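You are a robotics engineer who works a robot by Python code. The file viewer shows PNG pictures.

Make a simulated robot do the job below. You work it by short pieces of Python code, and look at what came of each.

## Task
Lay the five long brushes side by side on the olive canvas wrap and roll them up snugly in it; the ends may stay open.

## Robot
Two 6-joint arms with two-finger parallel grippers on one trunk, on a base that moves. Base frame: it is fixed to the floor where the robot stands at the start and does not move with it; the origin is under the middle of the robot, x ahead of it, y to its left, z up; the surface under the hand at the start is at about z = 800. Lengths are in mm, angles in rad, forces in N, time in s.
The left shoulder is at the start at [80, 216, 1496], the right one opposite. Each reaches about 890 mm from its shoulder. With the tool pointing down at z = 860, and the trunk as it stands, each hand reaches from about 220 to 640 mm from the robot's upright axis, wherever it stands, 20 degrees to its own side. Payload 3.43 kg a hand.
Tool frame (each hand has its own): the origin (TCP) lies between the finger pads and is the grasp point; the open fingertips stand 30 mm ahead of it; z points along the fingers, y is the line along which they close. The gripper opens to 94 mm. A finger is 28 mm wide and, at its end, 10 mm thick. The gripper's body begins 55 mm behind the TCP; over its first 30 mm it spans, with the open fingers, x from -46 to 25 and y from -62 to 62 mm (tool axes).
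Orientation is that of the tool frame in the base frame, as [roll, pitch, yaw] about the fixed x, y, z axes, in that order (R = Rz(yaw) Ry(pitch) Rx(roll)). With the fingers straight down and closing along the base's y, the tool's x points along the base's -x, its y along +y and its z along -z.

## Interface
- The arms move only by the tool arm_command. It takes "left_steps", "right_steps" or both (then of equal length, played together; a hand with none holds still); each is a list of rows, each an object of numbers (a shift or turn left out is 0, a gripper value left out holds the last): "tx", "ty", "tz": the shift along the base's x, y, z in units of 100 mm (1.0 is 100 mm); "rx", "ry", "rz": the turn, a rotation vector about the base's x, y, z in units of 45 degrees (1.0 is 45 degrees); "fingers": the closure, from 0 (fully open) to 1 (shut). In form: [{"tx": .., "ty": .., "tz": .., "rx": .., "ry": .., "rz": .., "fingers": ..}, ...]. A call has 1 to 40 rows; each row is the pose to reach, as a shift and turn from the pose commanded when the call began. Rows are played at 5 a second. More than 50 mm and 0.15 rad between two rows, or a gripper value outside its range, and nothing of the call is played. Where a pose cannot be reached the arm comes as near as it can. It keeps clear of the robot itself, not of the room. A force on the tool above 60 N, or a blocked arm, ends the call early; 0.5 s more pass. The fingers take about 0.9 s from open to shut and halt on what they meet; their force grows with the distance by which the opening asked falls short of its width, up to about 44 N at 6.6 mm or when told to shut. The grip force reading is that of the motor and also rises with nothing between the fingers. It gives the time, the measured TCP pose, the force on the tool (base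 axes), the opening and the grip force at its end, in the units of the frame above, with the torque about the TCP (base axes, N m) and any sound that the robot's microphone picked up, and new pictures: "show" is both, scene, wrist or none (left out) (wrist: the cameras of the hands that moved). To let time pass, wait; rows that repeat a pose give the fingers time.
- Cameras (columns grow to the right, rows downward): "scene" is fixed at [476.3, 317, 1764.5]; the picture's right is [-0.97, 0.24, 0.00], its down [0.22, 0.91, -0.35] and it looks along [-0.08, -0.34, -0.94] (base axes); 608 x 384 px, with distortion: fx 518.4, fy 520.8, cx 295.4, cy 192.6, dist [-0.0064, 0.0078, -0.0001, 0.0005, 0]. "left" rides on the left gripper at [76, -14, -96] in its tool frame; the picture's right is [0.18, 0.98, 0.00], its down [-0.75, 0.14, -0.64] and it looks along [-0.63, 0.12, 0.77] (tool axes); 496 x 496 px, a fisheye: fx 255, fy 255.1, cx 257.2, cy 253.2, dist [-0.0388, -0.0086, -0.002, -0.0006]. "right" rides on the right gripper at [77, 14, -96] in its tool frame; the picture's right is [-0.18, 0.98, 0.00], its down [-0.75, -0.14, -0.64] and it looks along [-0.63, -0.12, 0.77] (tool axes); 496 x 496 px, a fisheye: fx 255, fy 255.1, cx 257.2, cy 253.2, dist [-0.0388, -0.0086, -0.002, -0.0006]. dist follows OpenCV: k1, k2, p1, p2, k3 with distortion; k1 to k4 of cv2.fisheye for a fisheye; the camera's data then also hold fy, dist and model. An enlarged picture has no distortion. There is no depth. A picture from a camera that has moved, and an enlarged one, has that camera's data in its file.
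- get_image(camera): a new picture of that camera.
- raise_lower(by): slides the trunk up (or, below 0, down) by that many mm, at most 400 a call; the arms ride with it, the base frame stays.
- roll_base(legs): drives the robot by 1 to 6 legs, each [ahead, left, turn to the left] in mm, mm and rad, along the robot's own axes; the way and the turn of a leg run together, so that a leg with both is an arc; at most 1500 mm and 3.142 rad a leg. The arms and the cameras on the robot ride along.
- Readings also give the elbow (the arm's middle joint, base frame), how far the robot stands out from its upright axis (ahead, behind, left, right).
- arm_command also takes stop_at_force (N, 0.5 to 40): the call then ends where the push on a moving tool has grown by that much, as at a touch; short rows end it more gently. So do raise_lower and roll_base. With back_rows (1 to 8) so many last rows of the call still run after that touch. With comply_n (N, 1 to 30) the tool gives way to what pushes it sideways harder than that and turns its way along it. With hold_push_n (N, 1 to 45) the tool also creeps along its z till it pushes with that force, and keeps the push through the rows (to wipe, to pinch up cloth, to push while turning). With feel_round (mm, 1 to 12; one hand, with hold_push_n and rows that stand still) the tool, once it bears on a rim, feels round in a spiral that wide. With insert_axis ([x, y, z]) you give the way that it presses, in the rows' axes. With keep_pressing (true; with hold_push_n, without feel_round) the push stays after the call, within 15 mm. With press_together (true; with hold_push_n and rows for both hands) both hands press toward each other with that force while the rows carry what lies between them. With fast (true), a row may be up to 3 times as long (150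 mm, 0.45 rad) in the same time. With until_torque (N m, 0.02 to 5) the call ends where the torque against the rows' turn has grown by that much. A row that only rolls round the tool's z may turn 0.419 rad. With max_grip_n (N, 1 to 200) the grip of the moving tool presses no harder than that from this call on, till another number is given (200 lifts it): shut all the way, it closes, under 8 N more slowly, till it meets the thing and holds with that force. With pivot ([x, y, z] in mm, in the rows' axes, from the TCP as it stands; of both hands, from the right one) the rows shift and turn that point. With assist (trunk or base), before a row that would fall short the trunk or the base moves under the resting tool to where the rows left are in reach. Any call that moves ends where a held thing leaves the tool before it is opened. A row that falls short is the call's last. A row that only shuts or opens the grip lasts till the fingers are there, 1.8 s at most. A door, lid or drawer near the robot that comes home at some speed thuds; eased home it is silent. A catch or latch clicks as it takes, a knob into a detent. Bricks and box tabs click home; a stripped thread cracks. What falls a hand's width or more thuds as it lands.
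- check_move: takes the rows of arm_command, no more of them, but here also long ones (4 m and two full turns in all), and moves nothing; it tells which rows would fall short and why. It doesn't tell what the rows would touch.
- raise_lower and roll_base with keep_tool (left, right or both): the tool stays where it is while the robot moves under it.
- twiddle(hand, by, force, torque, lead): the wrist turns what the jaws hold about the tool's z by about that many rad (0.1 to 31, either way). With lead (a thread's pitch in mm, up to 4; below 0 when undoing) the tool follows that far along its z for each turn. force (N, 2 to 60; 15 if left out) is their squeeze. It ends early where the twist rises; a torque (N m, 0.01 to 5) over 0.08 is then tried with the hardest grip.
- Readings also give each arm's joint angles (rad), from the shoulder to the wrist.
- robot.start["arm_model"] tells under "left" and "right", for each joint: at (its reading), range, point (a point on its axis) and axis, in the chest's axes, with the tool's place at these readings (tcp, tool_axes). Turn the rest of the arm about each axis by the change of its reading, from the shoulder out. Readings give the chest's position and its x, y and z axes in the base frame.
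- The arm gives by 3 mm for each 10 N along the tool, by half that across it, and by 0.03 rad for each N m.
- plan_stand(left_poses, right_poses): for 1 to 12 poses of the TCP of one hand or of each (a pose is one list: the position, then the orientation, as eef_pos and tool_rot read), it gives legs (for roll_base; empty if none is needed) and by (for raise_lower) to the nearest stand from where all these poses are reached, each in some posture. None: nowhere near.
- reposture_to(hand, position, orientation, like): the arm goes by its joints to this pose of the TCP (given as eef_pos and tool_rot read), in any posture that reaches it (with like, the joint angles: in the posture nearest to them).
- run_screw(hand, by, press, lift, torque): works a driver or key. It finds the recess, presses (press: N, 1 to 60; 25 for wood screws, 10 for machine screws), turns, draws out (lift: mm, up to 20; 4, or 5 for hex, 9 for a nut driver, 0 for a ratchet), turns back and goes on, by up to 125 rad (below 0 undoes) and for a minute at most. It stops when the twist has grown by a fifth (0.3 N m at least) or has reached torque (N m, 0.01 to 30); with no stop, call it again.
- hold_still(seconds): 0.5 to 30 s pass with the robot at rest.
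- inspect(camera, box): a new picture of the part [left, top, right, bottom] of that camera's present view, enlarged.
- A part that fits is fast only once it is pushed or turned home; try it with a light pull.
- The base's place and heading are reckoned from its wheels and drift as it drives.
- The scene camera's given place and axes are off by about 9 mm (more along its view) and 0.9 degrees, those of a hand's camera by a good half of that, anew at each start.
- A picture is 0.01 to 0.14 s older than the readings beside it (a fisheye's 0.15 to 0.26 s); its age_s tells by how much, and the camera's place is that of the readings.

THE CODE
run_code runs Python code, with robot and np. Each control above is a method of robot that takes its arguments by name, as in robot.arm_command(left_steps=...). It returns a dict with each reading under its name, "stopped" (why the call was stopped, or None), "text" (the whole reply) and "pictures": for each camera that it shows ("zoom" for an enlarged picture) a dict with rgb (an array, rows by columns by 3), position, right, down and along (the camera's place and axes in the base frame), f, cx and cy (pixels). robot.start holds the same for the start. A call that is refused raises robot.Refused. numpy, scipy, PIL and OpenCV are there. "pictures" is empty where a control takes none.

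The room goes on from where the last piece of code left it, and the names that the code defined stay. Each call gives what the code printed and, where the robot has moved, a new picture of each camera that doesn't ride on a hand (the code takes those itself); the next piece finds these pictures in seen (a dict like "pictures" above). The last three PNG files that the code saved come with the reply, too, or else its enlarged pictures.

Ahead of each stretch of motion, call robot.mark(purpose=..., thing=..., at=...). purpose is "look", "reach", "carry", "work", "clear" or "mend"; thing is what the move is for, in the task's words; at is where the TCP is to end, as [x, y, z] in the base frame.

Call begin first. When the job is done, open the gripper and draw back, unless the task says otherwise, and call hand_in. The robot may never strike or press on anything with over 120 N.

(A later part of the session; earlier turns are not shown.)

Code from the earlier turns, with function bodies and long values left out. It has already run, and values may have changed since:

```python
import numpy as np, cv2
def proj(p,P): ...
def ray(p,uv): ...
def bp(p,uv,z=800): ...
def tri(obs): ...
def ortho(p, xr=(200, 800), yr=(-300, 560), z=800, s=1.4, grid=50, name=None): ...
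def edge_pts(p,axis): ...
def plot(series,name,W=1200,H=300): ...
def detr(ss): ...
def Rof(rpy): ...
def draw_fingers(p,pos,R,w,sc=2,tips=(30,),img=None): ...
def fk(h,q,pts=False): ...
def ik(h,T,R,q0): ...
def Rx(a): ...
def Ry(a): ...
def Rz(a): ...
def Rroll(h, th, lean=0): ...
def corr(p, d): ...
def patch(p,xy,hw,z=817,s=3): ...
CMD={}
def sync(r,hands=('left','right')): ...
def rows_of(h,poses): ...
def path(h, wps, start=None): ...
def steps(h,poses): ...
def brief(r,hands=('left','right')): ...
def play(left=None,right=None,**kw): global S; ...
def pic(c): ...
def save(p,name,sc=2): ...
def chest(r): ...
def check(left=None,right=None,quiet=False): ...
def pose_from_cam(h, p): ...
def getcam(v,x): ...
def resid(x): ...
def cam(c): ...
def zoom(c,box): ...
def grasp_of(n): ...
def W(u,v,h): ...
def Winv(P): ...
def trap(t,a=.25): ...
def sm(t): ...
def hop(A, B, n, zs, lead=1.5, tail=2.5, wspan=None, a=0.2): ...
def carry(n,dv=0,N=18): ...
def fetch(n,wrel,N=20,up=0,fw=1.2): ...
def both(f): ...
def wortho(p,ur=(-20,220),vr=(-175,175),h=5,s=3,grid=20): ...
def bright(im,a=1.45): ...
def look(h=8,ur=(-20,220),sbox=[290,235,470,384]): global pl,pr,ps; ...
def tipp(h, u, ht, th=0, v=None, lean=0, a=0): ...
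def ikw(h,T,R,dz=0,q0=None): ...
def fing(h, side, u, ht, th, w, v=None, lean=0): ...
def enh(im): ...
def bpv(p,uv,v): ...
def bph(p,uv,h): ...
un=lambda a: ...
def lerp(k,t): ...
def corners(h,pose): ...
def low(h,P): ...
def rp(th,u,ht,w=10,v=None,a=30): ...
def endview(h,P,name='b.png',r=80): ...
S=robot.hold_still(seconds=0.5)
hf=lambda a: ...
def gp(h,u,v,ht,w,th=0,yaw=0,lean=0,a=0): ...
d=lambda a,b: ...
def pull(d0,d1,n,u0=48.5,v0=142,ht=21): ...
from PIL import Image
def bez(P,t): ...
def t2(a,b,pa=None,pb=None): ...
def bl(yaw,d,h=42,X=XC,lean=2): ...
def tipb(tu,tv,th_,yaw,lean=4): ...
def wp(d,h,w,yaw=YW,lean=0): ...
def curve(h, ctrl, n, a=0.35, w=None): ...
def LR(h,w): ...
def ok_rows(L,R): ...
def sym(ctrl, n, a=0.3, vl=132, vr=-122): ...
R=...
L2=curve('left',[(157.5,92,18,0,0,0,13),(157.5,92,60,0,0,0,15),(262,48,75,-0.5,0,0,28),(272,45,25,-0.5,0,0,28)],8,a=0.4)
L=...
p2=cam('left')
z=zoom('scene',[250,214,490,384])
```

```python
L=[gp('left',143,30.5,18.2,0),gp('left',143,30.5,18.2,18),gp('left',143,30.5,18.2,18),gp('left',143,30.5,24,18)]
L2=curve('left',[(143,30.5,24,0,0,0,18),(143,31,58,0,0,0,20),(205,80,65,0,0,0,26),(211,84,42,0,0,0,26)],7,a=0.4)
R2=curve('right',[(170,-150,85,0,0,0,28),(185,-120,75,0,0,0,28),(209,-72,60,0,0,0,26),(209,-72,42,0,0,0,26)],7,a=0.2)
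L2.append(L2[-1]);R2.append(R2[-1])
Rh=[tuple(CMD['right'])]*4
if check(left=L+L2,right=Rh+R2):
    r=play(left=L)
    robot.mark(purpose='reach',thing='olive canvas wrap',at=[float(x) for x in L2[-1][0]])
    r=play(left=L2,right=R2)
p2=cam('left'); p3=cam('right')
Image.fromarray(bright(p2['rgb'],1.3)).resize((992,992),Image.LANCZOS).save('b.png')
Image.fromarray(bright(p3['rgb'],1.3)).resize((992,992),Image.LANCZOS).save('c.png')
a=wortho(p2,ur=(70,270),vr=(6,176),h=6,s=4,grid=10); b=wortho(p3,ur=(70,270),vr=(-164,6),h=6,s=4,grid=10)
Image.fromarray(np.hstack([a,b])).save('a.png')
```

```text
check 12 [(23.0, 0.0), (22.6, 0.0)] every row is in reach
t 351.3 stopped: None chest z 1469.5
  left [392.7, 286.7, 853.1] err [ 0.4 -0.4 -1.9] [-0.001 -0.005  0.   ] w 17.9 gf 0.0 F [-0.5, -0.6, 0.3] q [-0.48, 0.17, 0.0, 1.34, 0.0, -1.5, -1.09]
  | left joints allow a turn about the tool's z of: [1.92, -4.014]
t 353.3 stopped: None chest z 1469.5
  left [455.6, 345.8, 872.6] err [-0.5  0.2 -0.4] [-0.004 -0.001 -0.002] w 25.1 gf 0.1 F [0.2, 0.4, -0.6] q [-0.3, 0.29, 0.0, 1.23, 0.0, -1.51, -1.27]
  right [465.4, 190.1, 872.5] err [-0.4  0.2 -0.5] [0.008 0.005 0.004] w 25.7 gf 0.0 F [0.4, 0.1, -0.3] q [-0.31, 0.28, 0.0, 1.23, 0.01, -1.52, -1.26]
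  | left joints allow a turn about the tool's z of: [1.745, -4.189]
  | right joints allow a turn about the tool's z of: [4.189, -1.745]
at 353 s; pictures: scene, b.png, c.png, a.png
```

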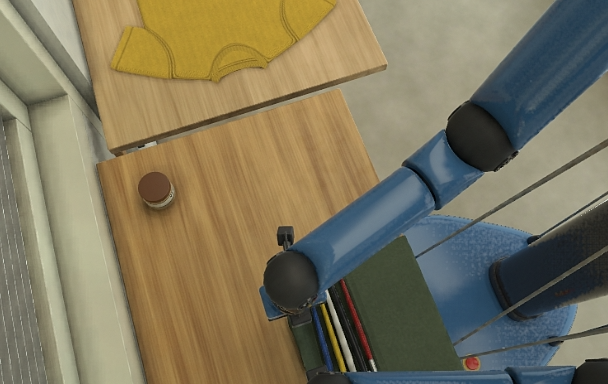

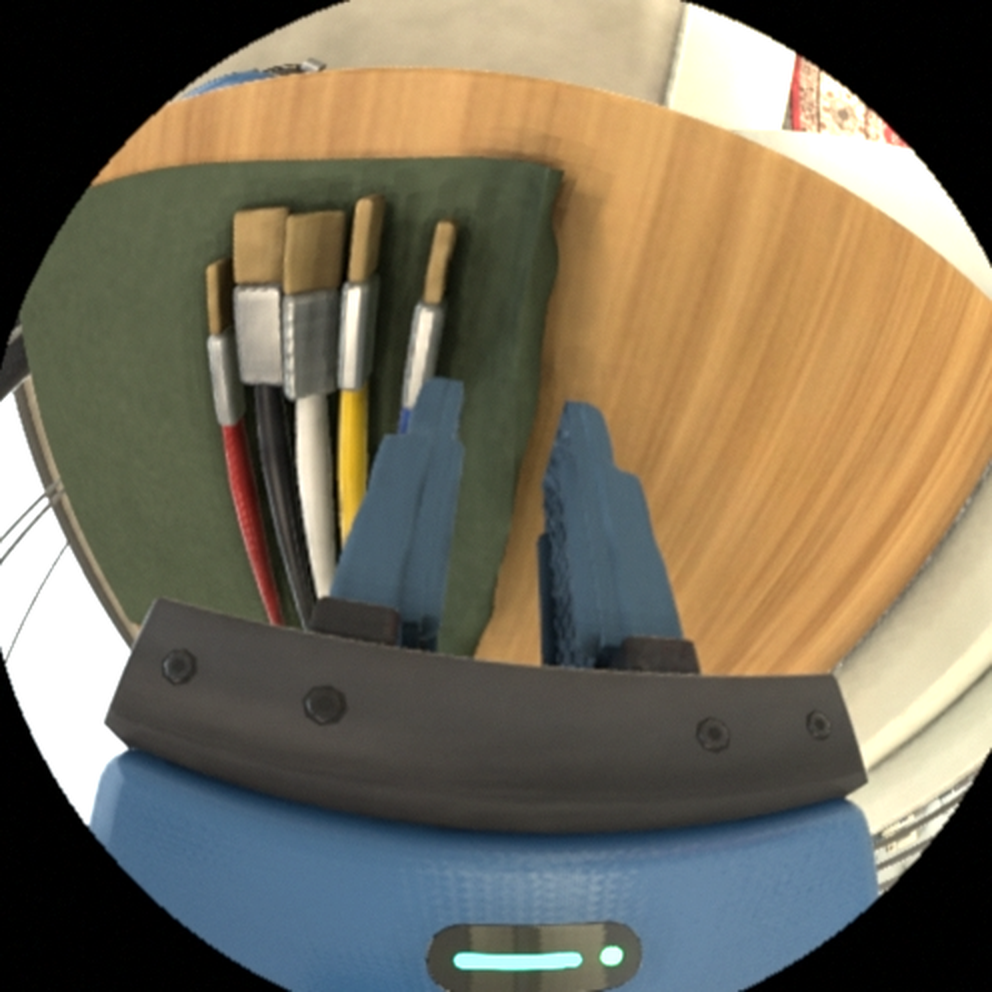

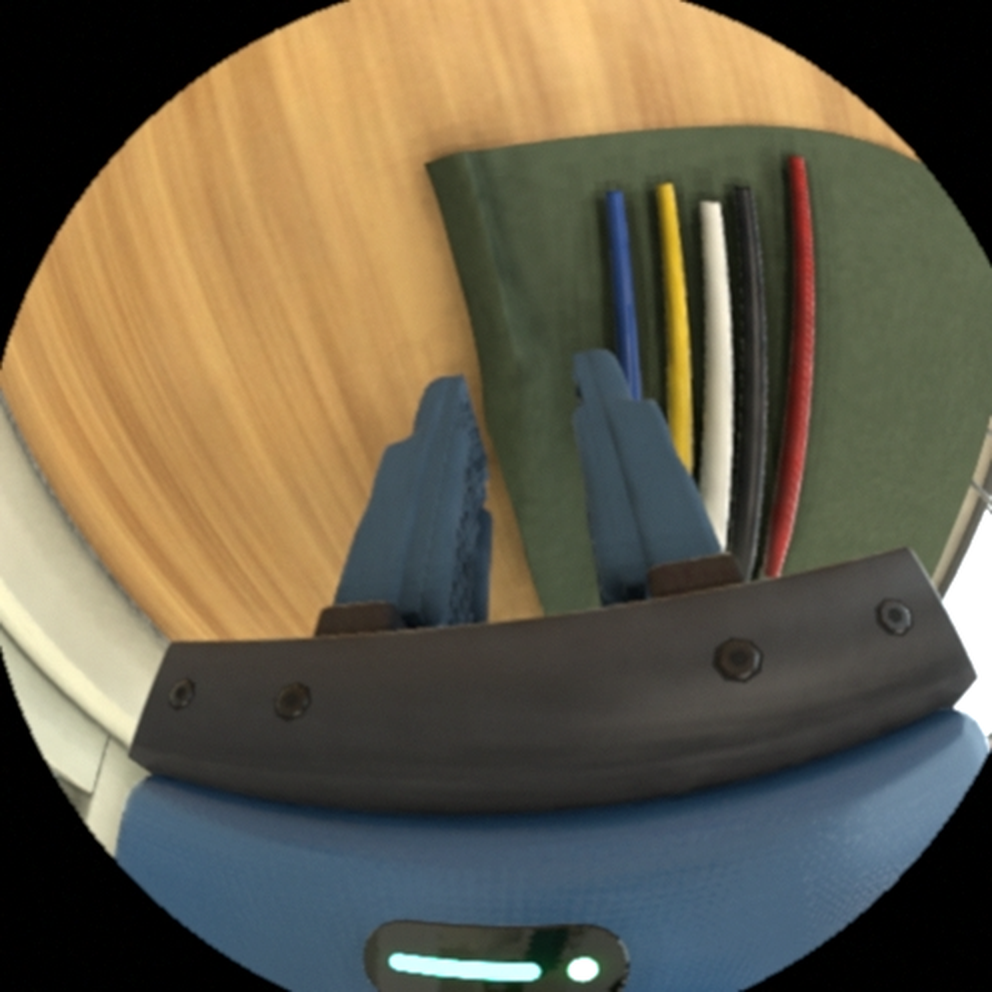

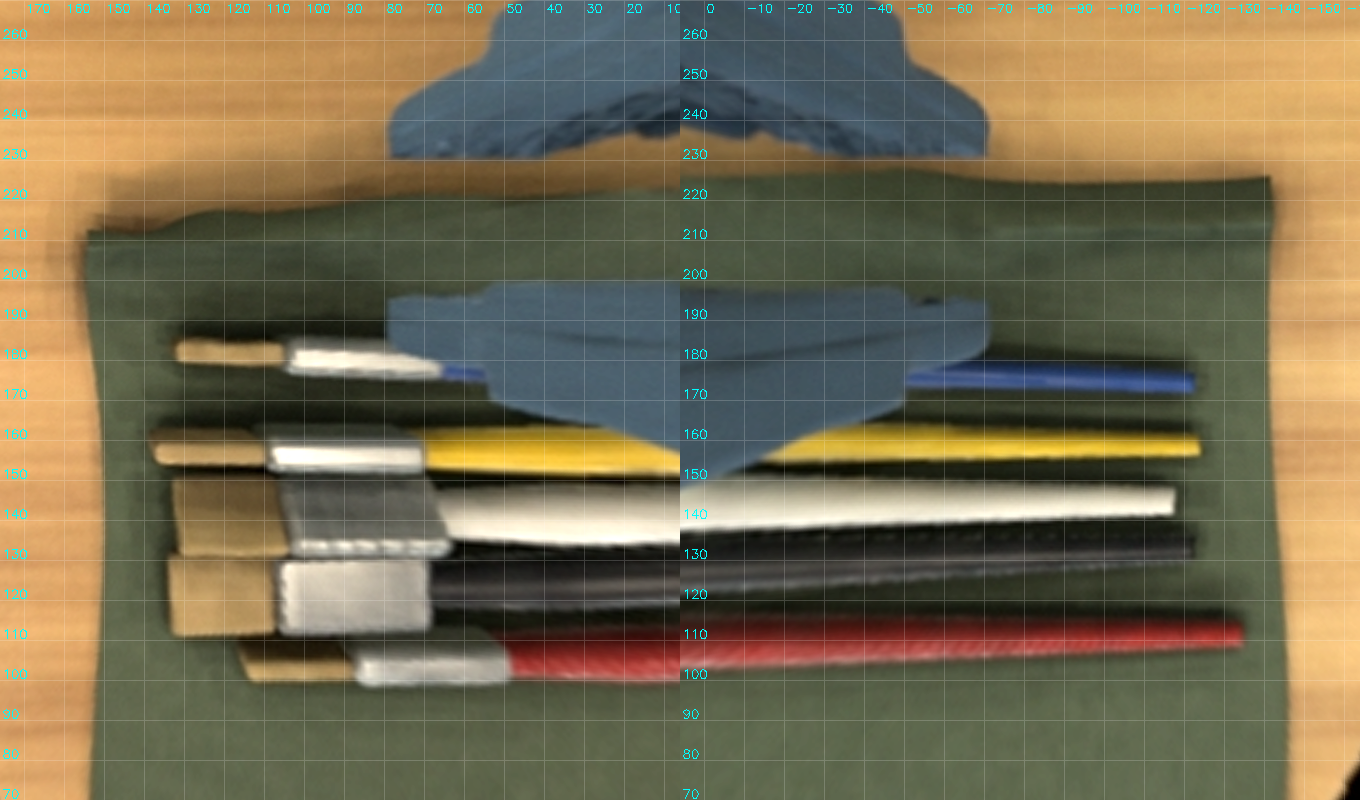

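```python
VL,VR=82,-70
def two(u,h,w,th=0,du=0,lean=0,vl=None,vr=None):
    return gp('left',u+du,VL if vl is None else vl,h,w,th=th,lean=lean),gp('right',u-du,VR if vr is None else vr,h,w,th=th,lean=lean)
def split(rows): return [a for a,b in rows],[b for a,b in rows]
L,R=split([two(211.5,h,23,du=-0.5) for h in [32,18,8,3.2,2.8]])
if check(left=L,right=R):
    robot.mark(purpose='reach',thing='olive canvas wrap',at=[float(x) for x in L[-1][0]])
    r=play(left=L,right=R)
    if max(S['left_wrist_force'][2],S['right_wrist_force'][2])<6:
        L,R=split([two(211.5,2.8,0,du=-0.5)]*3+[two(213,5,0,du=-0.5),two(216,8,0,du=-0.5),two(218,9,0,du=-0.5),two(218,9,0,du=-0.5)])
        r=play(left=L,right=R)
p2=cam('left'); p3=cam('right')
Image.fromarray(bright(p2['rgb'],1.3)).resize((992,992),Image.LANCZOS).save('b.png')
Image.fromarray(bright(p3['rgb'],1.3)).resize((992,992),Image.LANCZOS).save('c.png')
```

```text
check 5 [(14.0, 0.0), (14.0, 0.0)] every row is in reach
t 355.2 stopped: None chest z 1469.0
  left [457.9, 343.0, 833.0] err [ 1.6 -0.6 -0.8] [-0.008  0.    -0.005] w 23.1 gf 0.1 F [0.8, -0.1, 0.5] q [-0.31, 0.32, 0.0, 1.05, 0.01, -1.37, -1.27]
  right [470.1, 192.7, 833.6] err [ 1.4  0.6 -0.2] [0.007 0.007 0.004] w 22.7 gf 0.0 F [1.0, 0.1, 0.0] q [-0.31, 0.33, 0.0, 1.04, 0.01, -1.37, -1.26]
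  | left joints allow a turn about the tool's z of: [1.745, -4.189]
  | right joints allow a turn about the tool's z of: [4.189, -1.745]
t 357.7 stopped: None chest z 1468.9
  left [462.7, 343.1, 840.6] err [-0.  -1.   0.6] [-0.008  0.    -0.005] w 2.3 gf 43.7 F [-0.7, -0.2, 0.3] q [-0.3, 0.34, 0.0, 1.06, 0.01, -1.39, -1.27]
  right [475.5, 192.4, 838.6] err [ 0.4 -0.2 -1.4] [0.008 0.005 0.004] w 1.9 gf 44.1 F [0.3, 0.2, 0.1] q [-0.3, 0.35, 0.0, 1.04, 0.01, -1.38, -1.27]
  | left joints allow a turn about the tool's z of: [1.745, -4.189]
  | right joints allow a turn about the tool's z of: [4.189, -1.745]
at 358 s; pictures: scene, b.png, c.png
```

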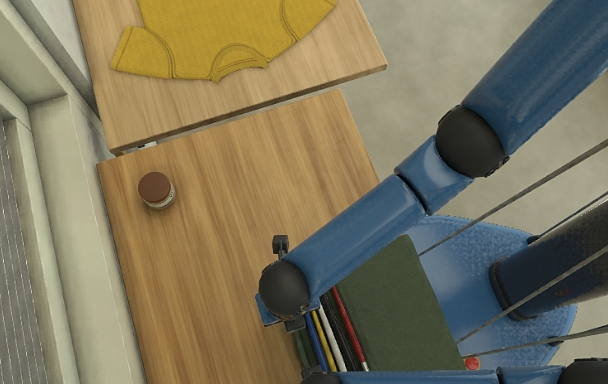

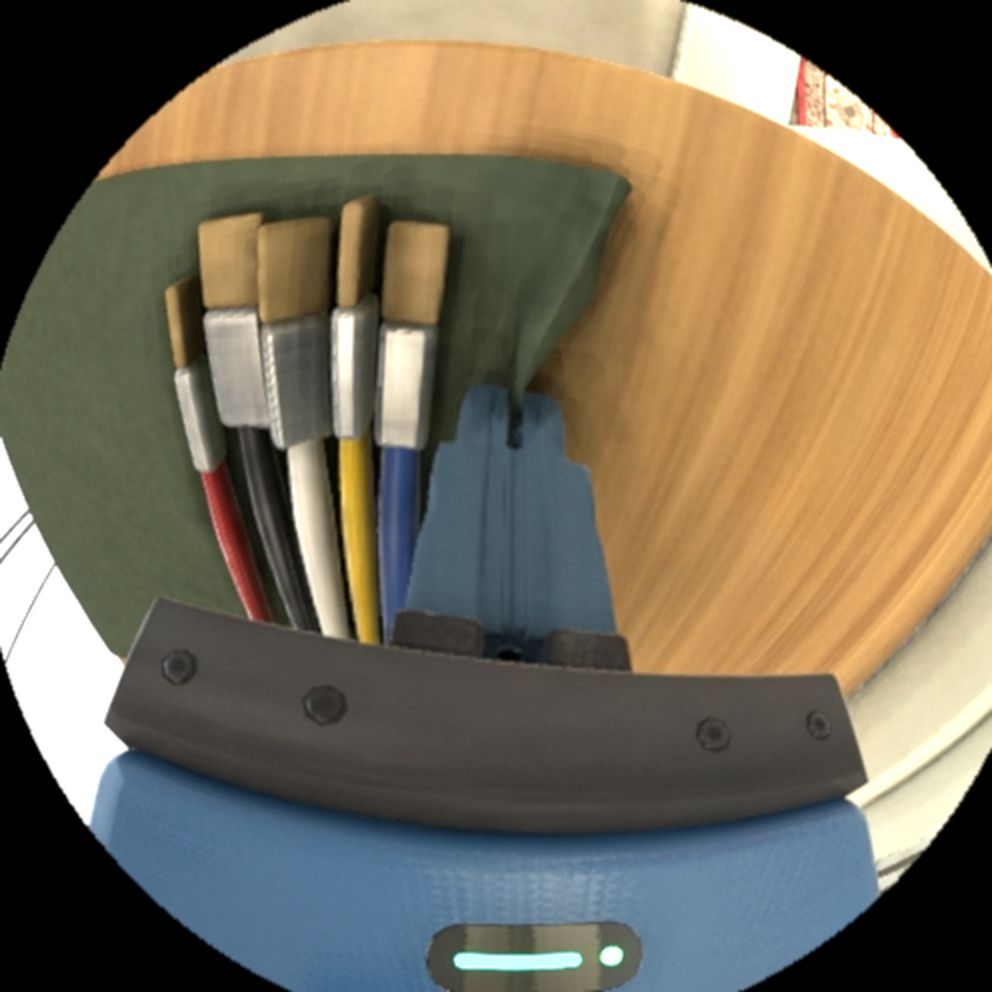

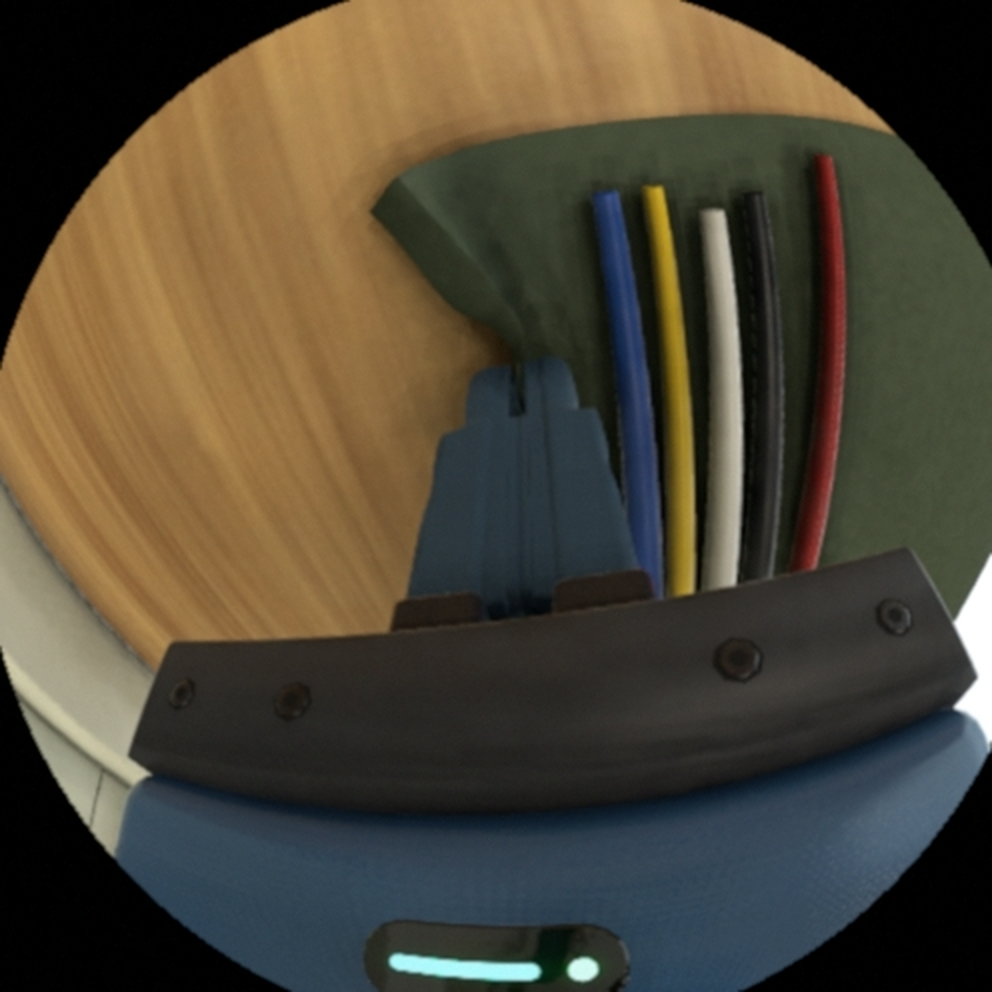

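```python
rows=[]
n=11
for i in range(1,n+1):
    t=i/n; s=0.2*t+0.8*(3*t*t-2*t**3)
    rows.append(two(218+88*s,9-1.0*s,0,th=-16*s,du=-0.5))
rows.append(rows[-1])
L,R=split(rows)
if check(left=L,right=R):
    robot.mark(purpose='work',thing='olive canvas wrap',at=[float(x) for x in L[-1][0]])
    r=play(left=L,right=R)
p2=cam('left'); p3=cam('right')
a=wortho(p2,ur=(150,350),vr=(6,176),h=8,s=4,grid=10); b=wortho(p3,ur=(150,350),vr=(-164,6),h=8,s=4,grid=10)
Image.fromarray(np.hstack([a,b])).save('b.png')
z=zoom('scene',[230,204,490,384])
Image.fromarray(wortho(z,ur=(-60,340),vr=(-175,175),h=3,s=3,grid=20)).save('a.png')
```

```text
check 12 [(10.1, 0.035), (10.1, 0.035)] every row is in reach
t 360.4 stopped: None chest z 1468.9
  left [542.9, 349.4, 837.4] err [ 0.7 -0.7 -0.4] [0.002 0.004 0.001] w 2.3 gf 43.7 F [-0.3, 0.3, -0.4] q [-0.29, 0.44, 0.0, 0.86, -0.09, -1.03, -1.24]
  right [554.8, 200.4, 836.2] err [ 0.2  1.8 -1.6] [-0.002  0.001  0.001] w 1.9 gf 43.7 F [-0.1, -0.3, 0.8] q [-0.3, 0.45, 0.0, 0.84, -0.1, -1.02, -1.24]
  | left joints allow a turn about the tool's z of: [1.745, -4.189]
  | right joints allow a turn about the tool's z of: [4.189, -1.745]
at 360 s; pictures: scene, b.png, a.png
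```

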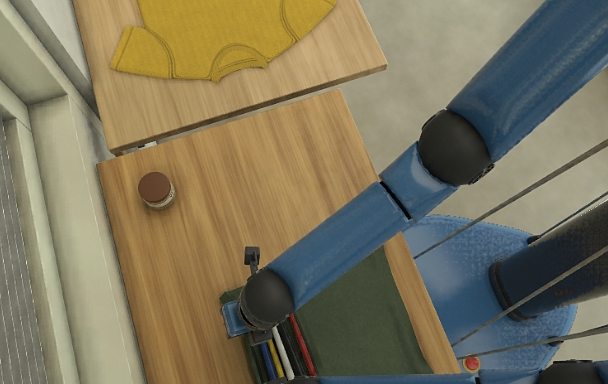

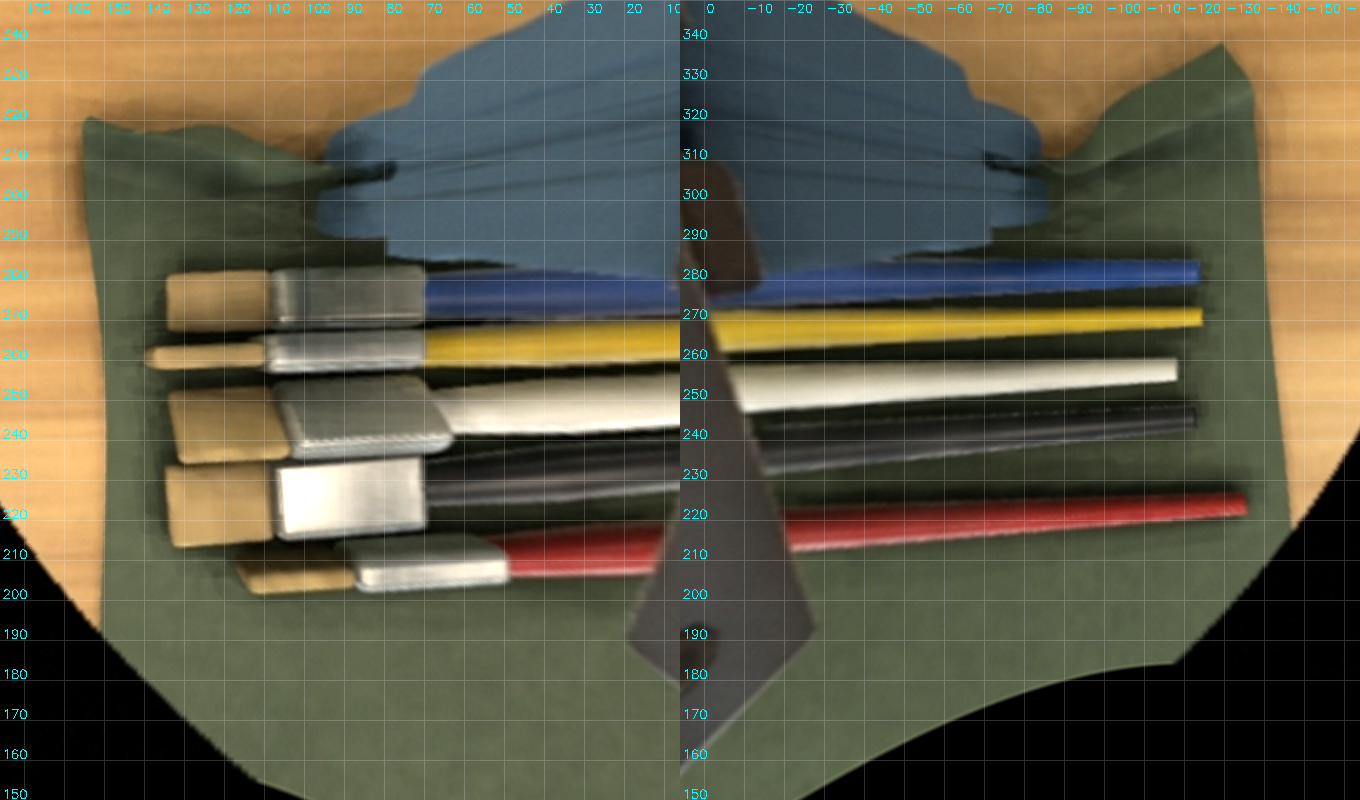

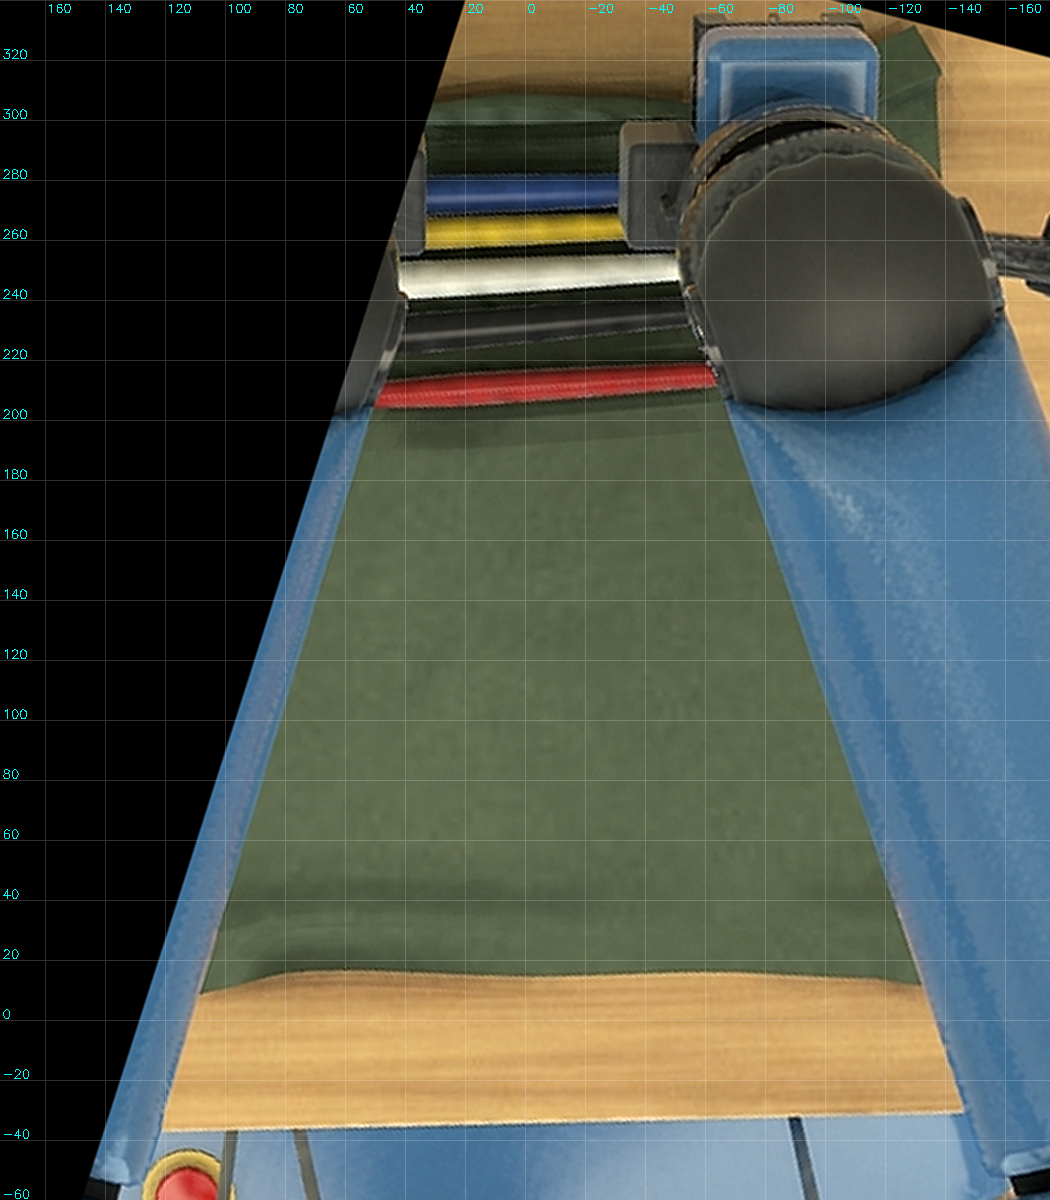

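```python
rows=[]
angs=[14,22,31,40,49,58,66,73,78,80,80]
for a in angs:
    ar=np.radians(a); Rr=52.5+1.5*a/80
    rows.append(two(254+Rr*np.cos(ar),1+Rr*np.sin(ar),0,th=-16-10*a/80,du=-0.5))
L,R=split(rows)
if check(left=L,right=R):
    robot.mark(purpose='work',thing='olive canvas wrap',at=[float(x) for x in L[-1][0]])
    r=play(left=L,right=R)
p2=cam('left'); p3=cam('right')
Image.fromarray(bright(p2['rgb'],1.3)).resize((992,992),Image.LANCZOS).save('b.png')
Image.fromarray(bright(p3['rgb'],1.3)).resize((992,992),Image.LANCZOS).save('c.png')
a=wortho(p2,ur=(150,330),vr=(6,176),h=12,s=4,grid=10); b=wortho(p3,ur=(150,330),vr=(-164,6),h=10,s=4,grid=10)
Image.fromarray(np.hstack([a,b])).save('a.png')
```

```text
check 11 [(8.7, 0.031), (8.7, 0.031)] every row is in reach
t 363.0 stopped: None chest z 1468.9
  left [493.3, 346.4, 881.4] err [-1.6 -0.1 -0.7] [-0.003 -0.    -0.007] w 2.3 gf 43.8 F [0.0, -1.1, 0.3] q [-0.35, 0.14, 0.0, 1.39, -0.16, -1.1, -1.19]
  right [507.4, 196.1, 881.3] err [ 0.1  1.1 -0.8] [0.004 0.003 0.004] w 1.9 gf 44.0 F [0.4, -0.4, -0.3] q [-0.35, 0.15, 0.0, 1.37, -0.16, -1.1, -1.18]
  | left joints allow a turn about the tool's z of: [1.745, -4.189]
  | right joints allow a turn about the tool's z of: [4.189, -1.745]
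at 363 s; pictures: scene, b.png, c.png, a.png
```

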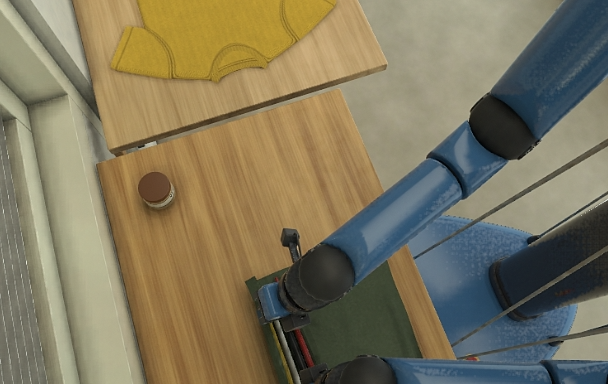

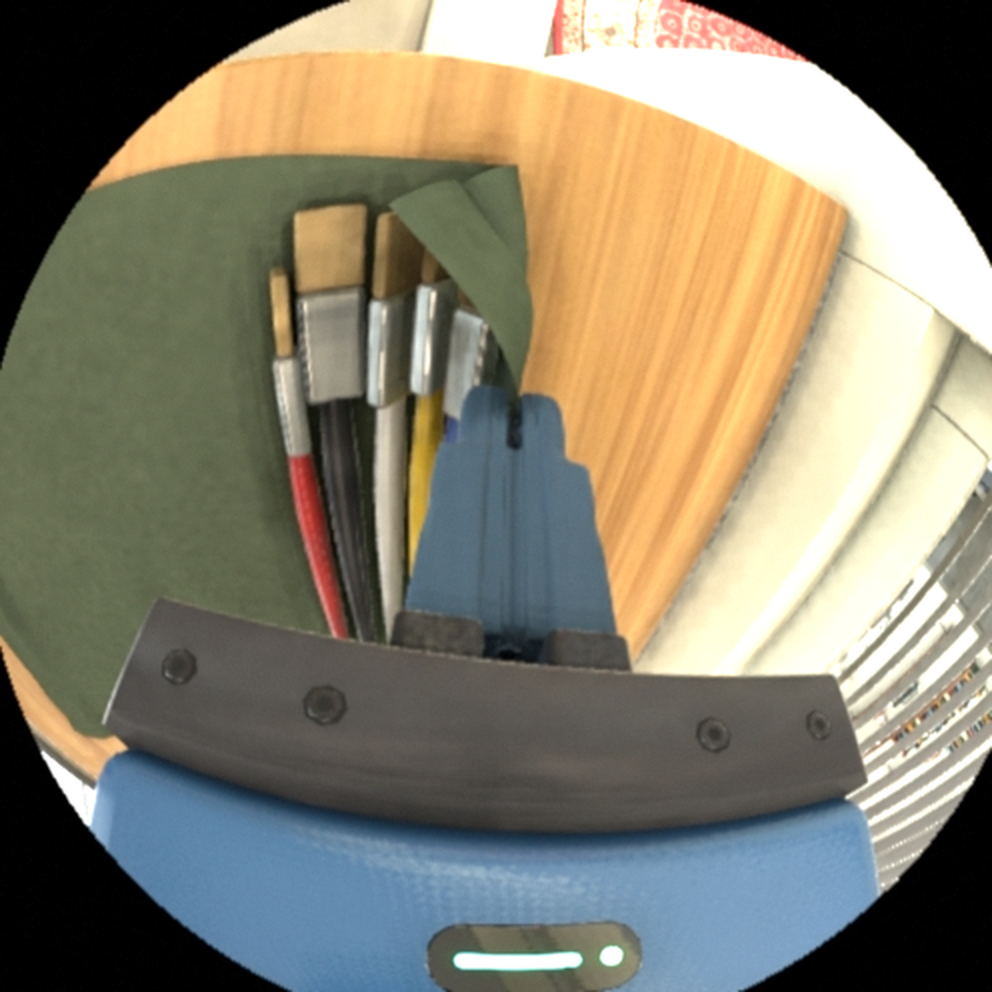

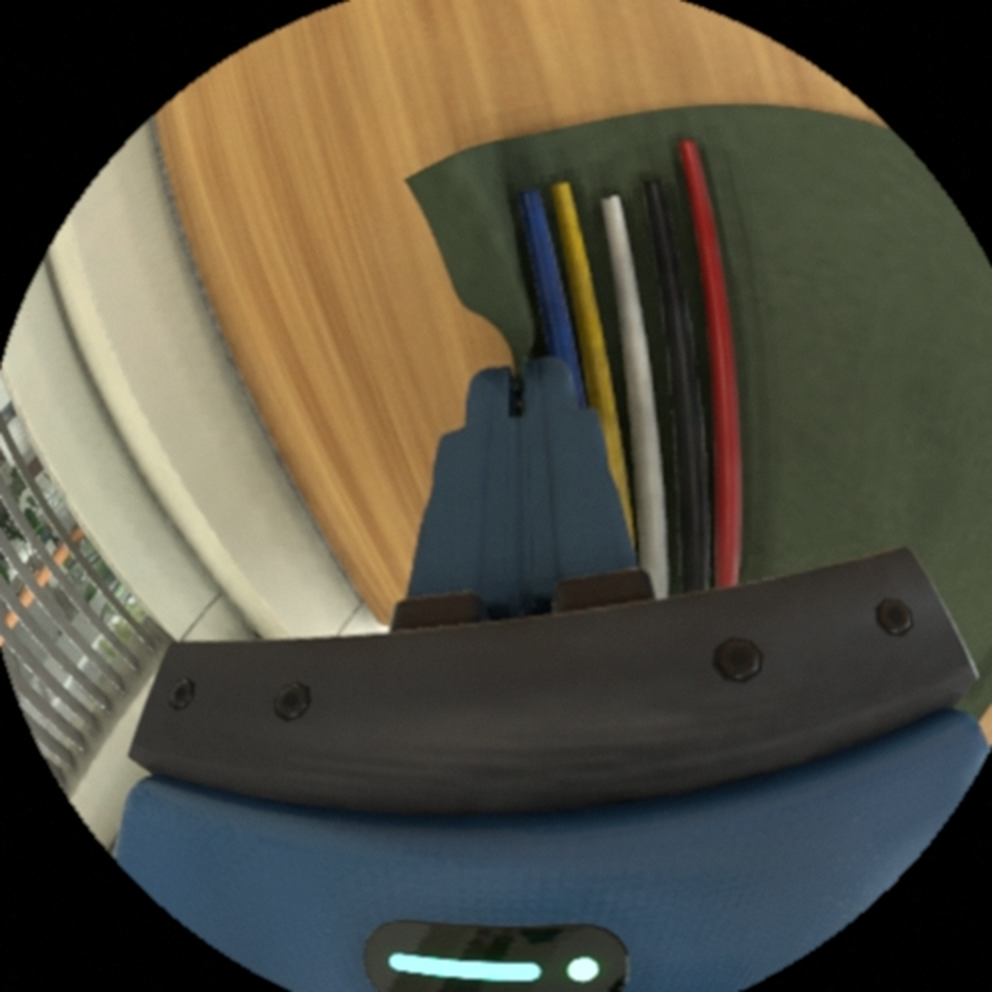

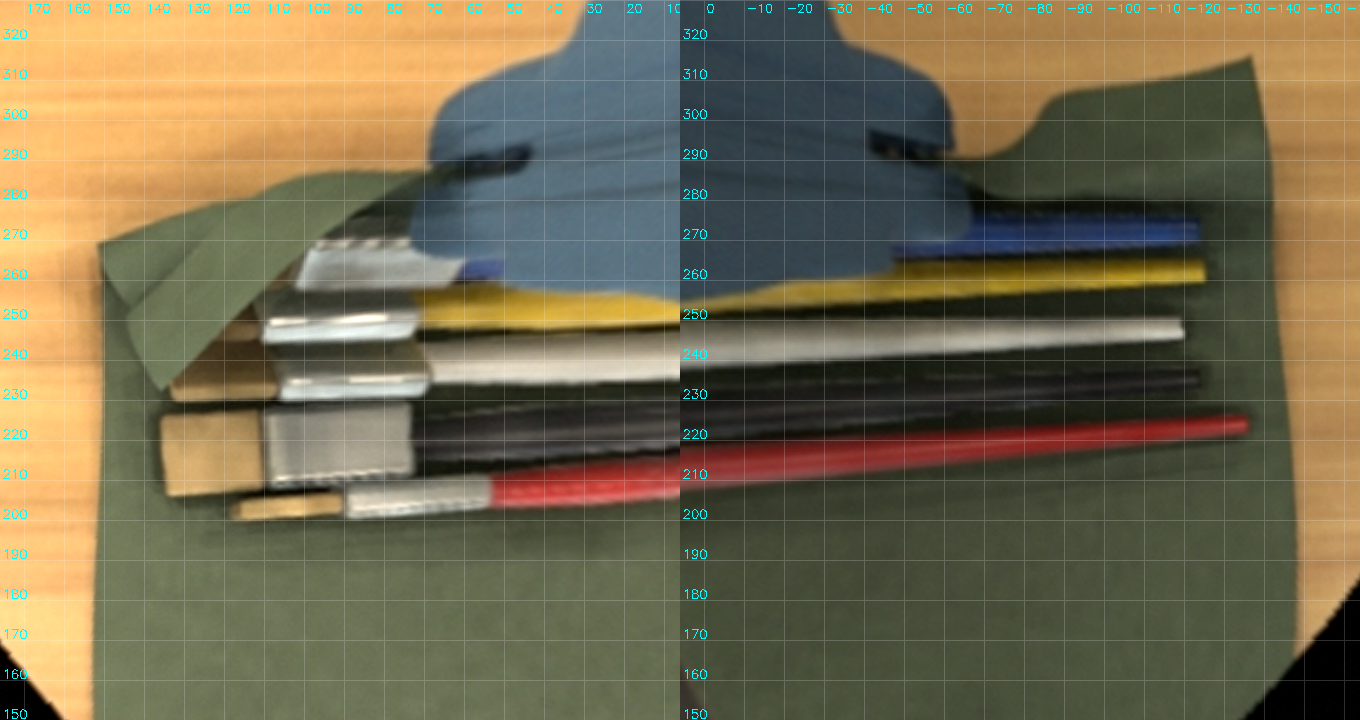

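```python
rows=[two(u,h,0,th=th,du=-0.5) for u,h,th in [(262,56,-27),(260,60,-28),(257,63.5,-29),(253,65.5,-30),(249,66.5,-31),(248,66.5,-31),(248,66.5,-31)]]
L,R=split(rows)
if check(left=L,right=R):
    r=play(left=L,right=R)
def views(ur=(150,330),hl=12,hr=10):
    global p2,p3
    p2=cam('left'); p3=cam('right')
    zl=zoom('left',[100,50,320,270]); zr=zoom('right',[180,40,400,260])
    Image.fromarray(bright(zl['rgb'],1.4)).resize((992,992),Image.LANCZOS).save('b.png')
    Image.fromarray(bright(zr['rgb'],1.6)).resize((992,992),Image.LANCZOS).save('c.png')
    a=wortho(p2,ur=ur,vr=(6,176),h=hl,s=4,grid=10); b=wortho(p3,ur=ur,vr=(-164,6),h=hr,s=4,grid=10)
    Image.fromarray(np.hstack([a,b])).save('a.png')
    return zl,zr
zl,zr=views()
```

```text
check 7 [(4.8, 0.017), (4.8, 0.017)] every row is in reach
t 364.6 stopped: None chest z 1468.9
  left [476.9, 343.2, 892.3] err [-0.3 -2.  -0.9] [-0.003 -0.001 -0.009] w 2.3 gf 44.2 F [0.9, -0.4, 0.1] q [-0.38, 0.05, 0.0, 1.51, -0.21, -1.06, -1.14]
  right [491.5, 193.9, 892.7] err [ 1.9  0.2 -0.5] [0.002 0.008 0.004] w 1.9 gf 43.9 F [-0.1, 0.2, -1.0] q [-0.38, 0.06, 0.0, 1.5, -0.21, -1.06, -1.14]
  | left joints allow a turn about the tool's z of: [1.745, -4.014]
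  | right joints allow a turn about the tool's z of: [4.014, -1.745]
at 365 s; pictures: scene, b.png, c.png, a.png
```

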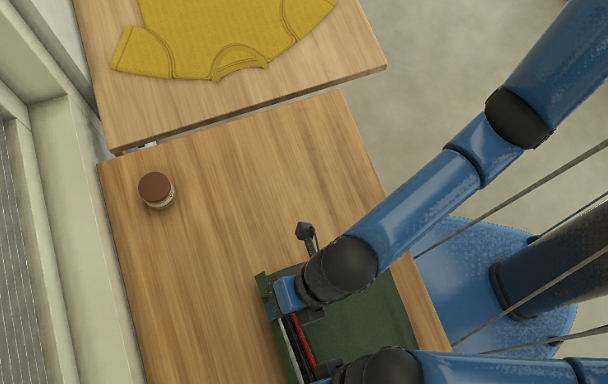

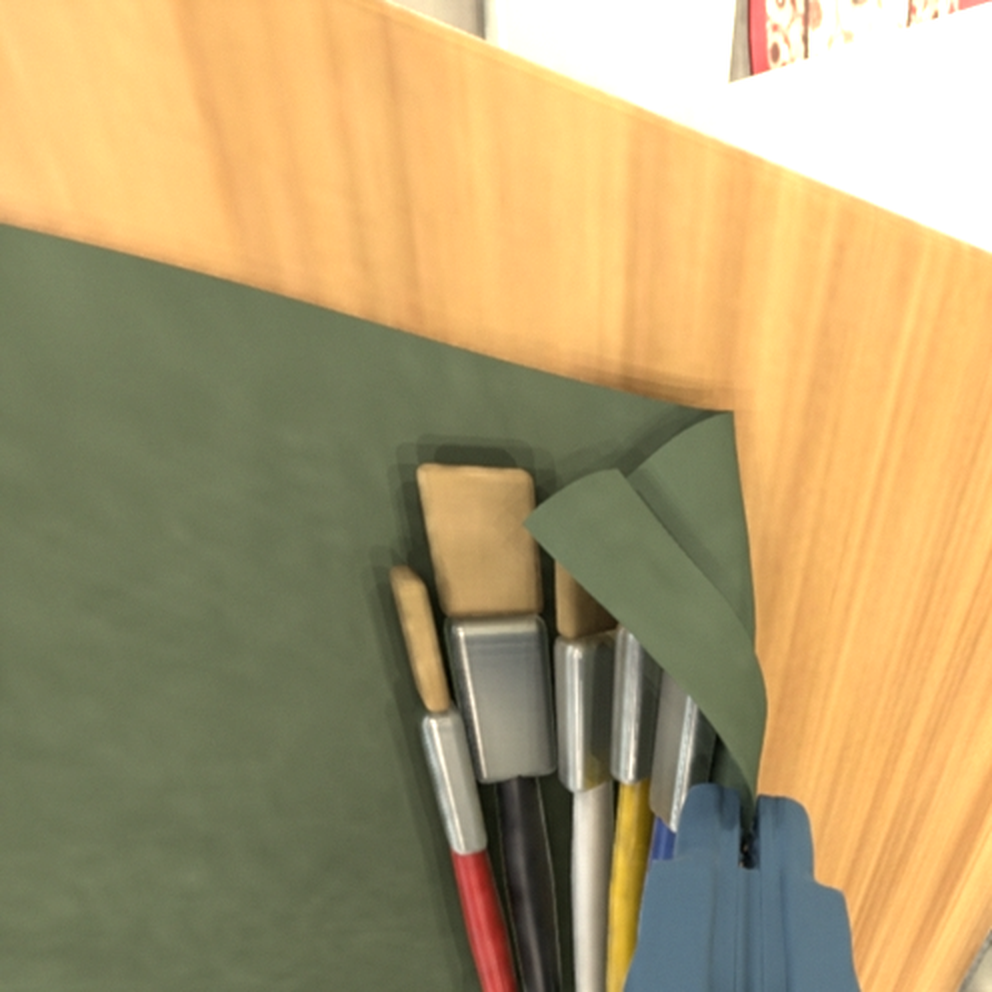

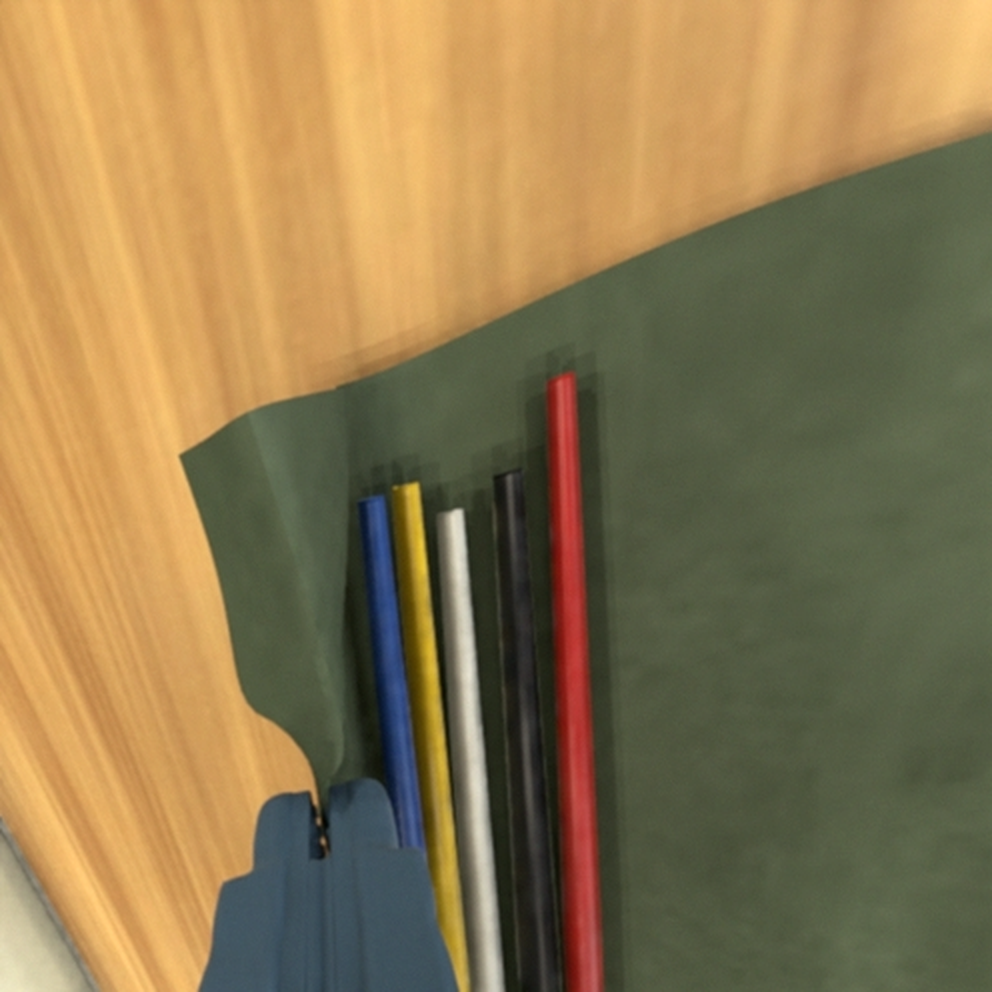

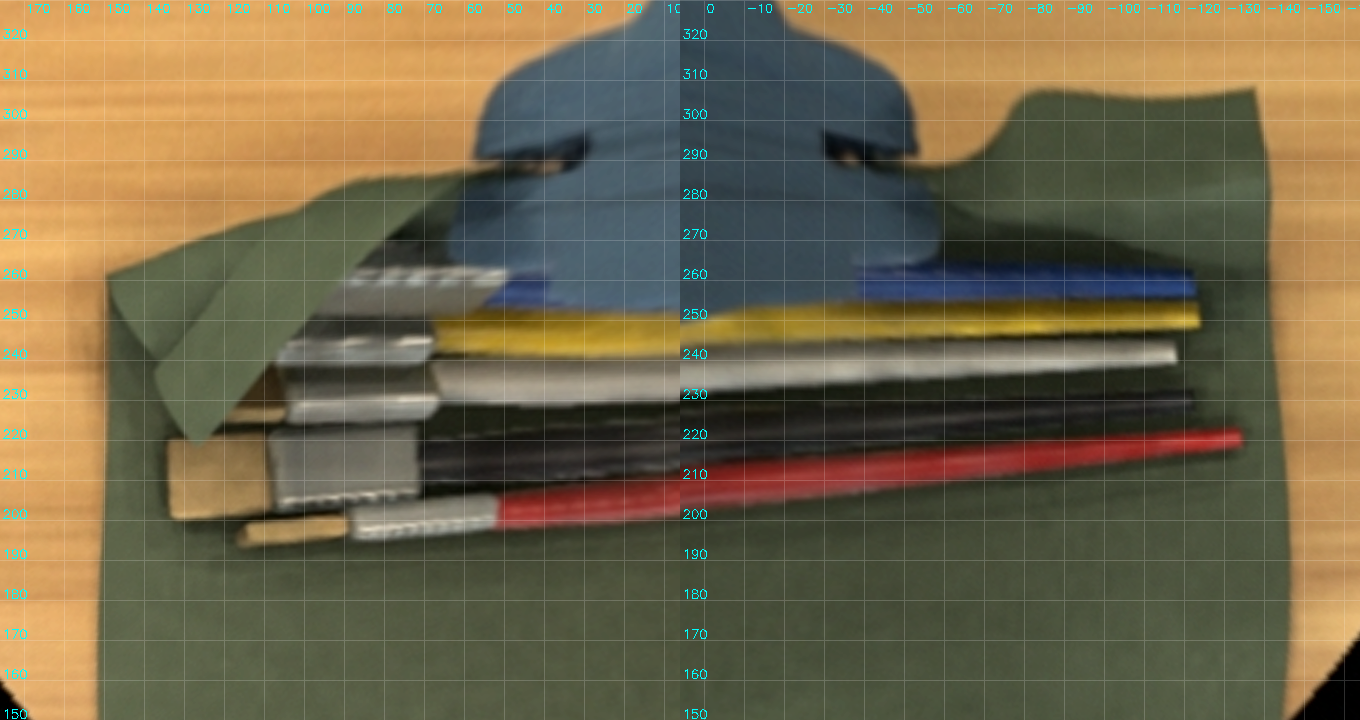

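```python
rows=[two(u,h,0,th=th,du=-0.5) for u,h,th in [(244,68,-33),(238,70,-36),(232,70,-39),(226,68.5,-42),(224,68,-43),(224,68,-43)]]
L,R=split(rows)
if check(left=L,right=R):
    r=play(left=L,right=R)
zl,zr=views()
z=zoom('scene',[240,254,370,384])
Image.fromarray(wortho(z,ur=(150,330),vr=(-164,76),h=12,s=5,grid=10)).save('c.png')
print(Winv(p2['position']),Winv(p3['position']))
```

```text
check 6 [(7.6, 0.052), (7.6, 0.052)] every row is in reach
t 366.1 stopped: None chest z 1468.9
  left [448.1, 342.5, 890.0] err [-0.2 -0.5 -0.9] [-0.001  0.001 -0.006] w 2.3 gf 44.0 F [0.4, 0.1, 0.8] q [-0.45, -0.09, 0.0, 1.58, -0.41, -0.83, -0.95]
  right [461.6, 193.4, 889.8] err [ 0.9  1.9 -1.1] [0.008 0.003 0.004] w 1.9 gf 43.8 F [0.1, 0.3, -0.3] q [-0.45, -0.09, 0.0, 1.57, -0.41, -0.83, -0.94]
  | left joints allow a turn about the tool's z of: [1.92, -3.84]
  | right joints allow a turn about the tool's z of: [3.84, -1.92]
[132.68240634 152.96029318 144.19604966] [ 138.41678085 -133.70454124  145.59450686]
at 366 s; pictures: scene, b.png, a.png, c.png
```

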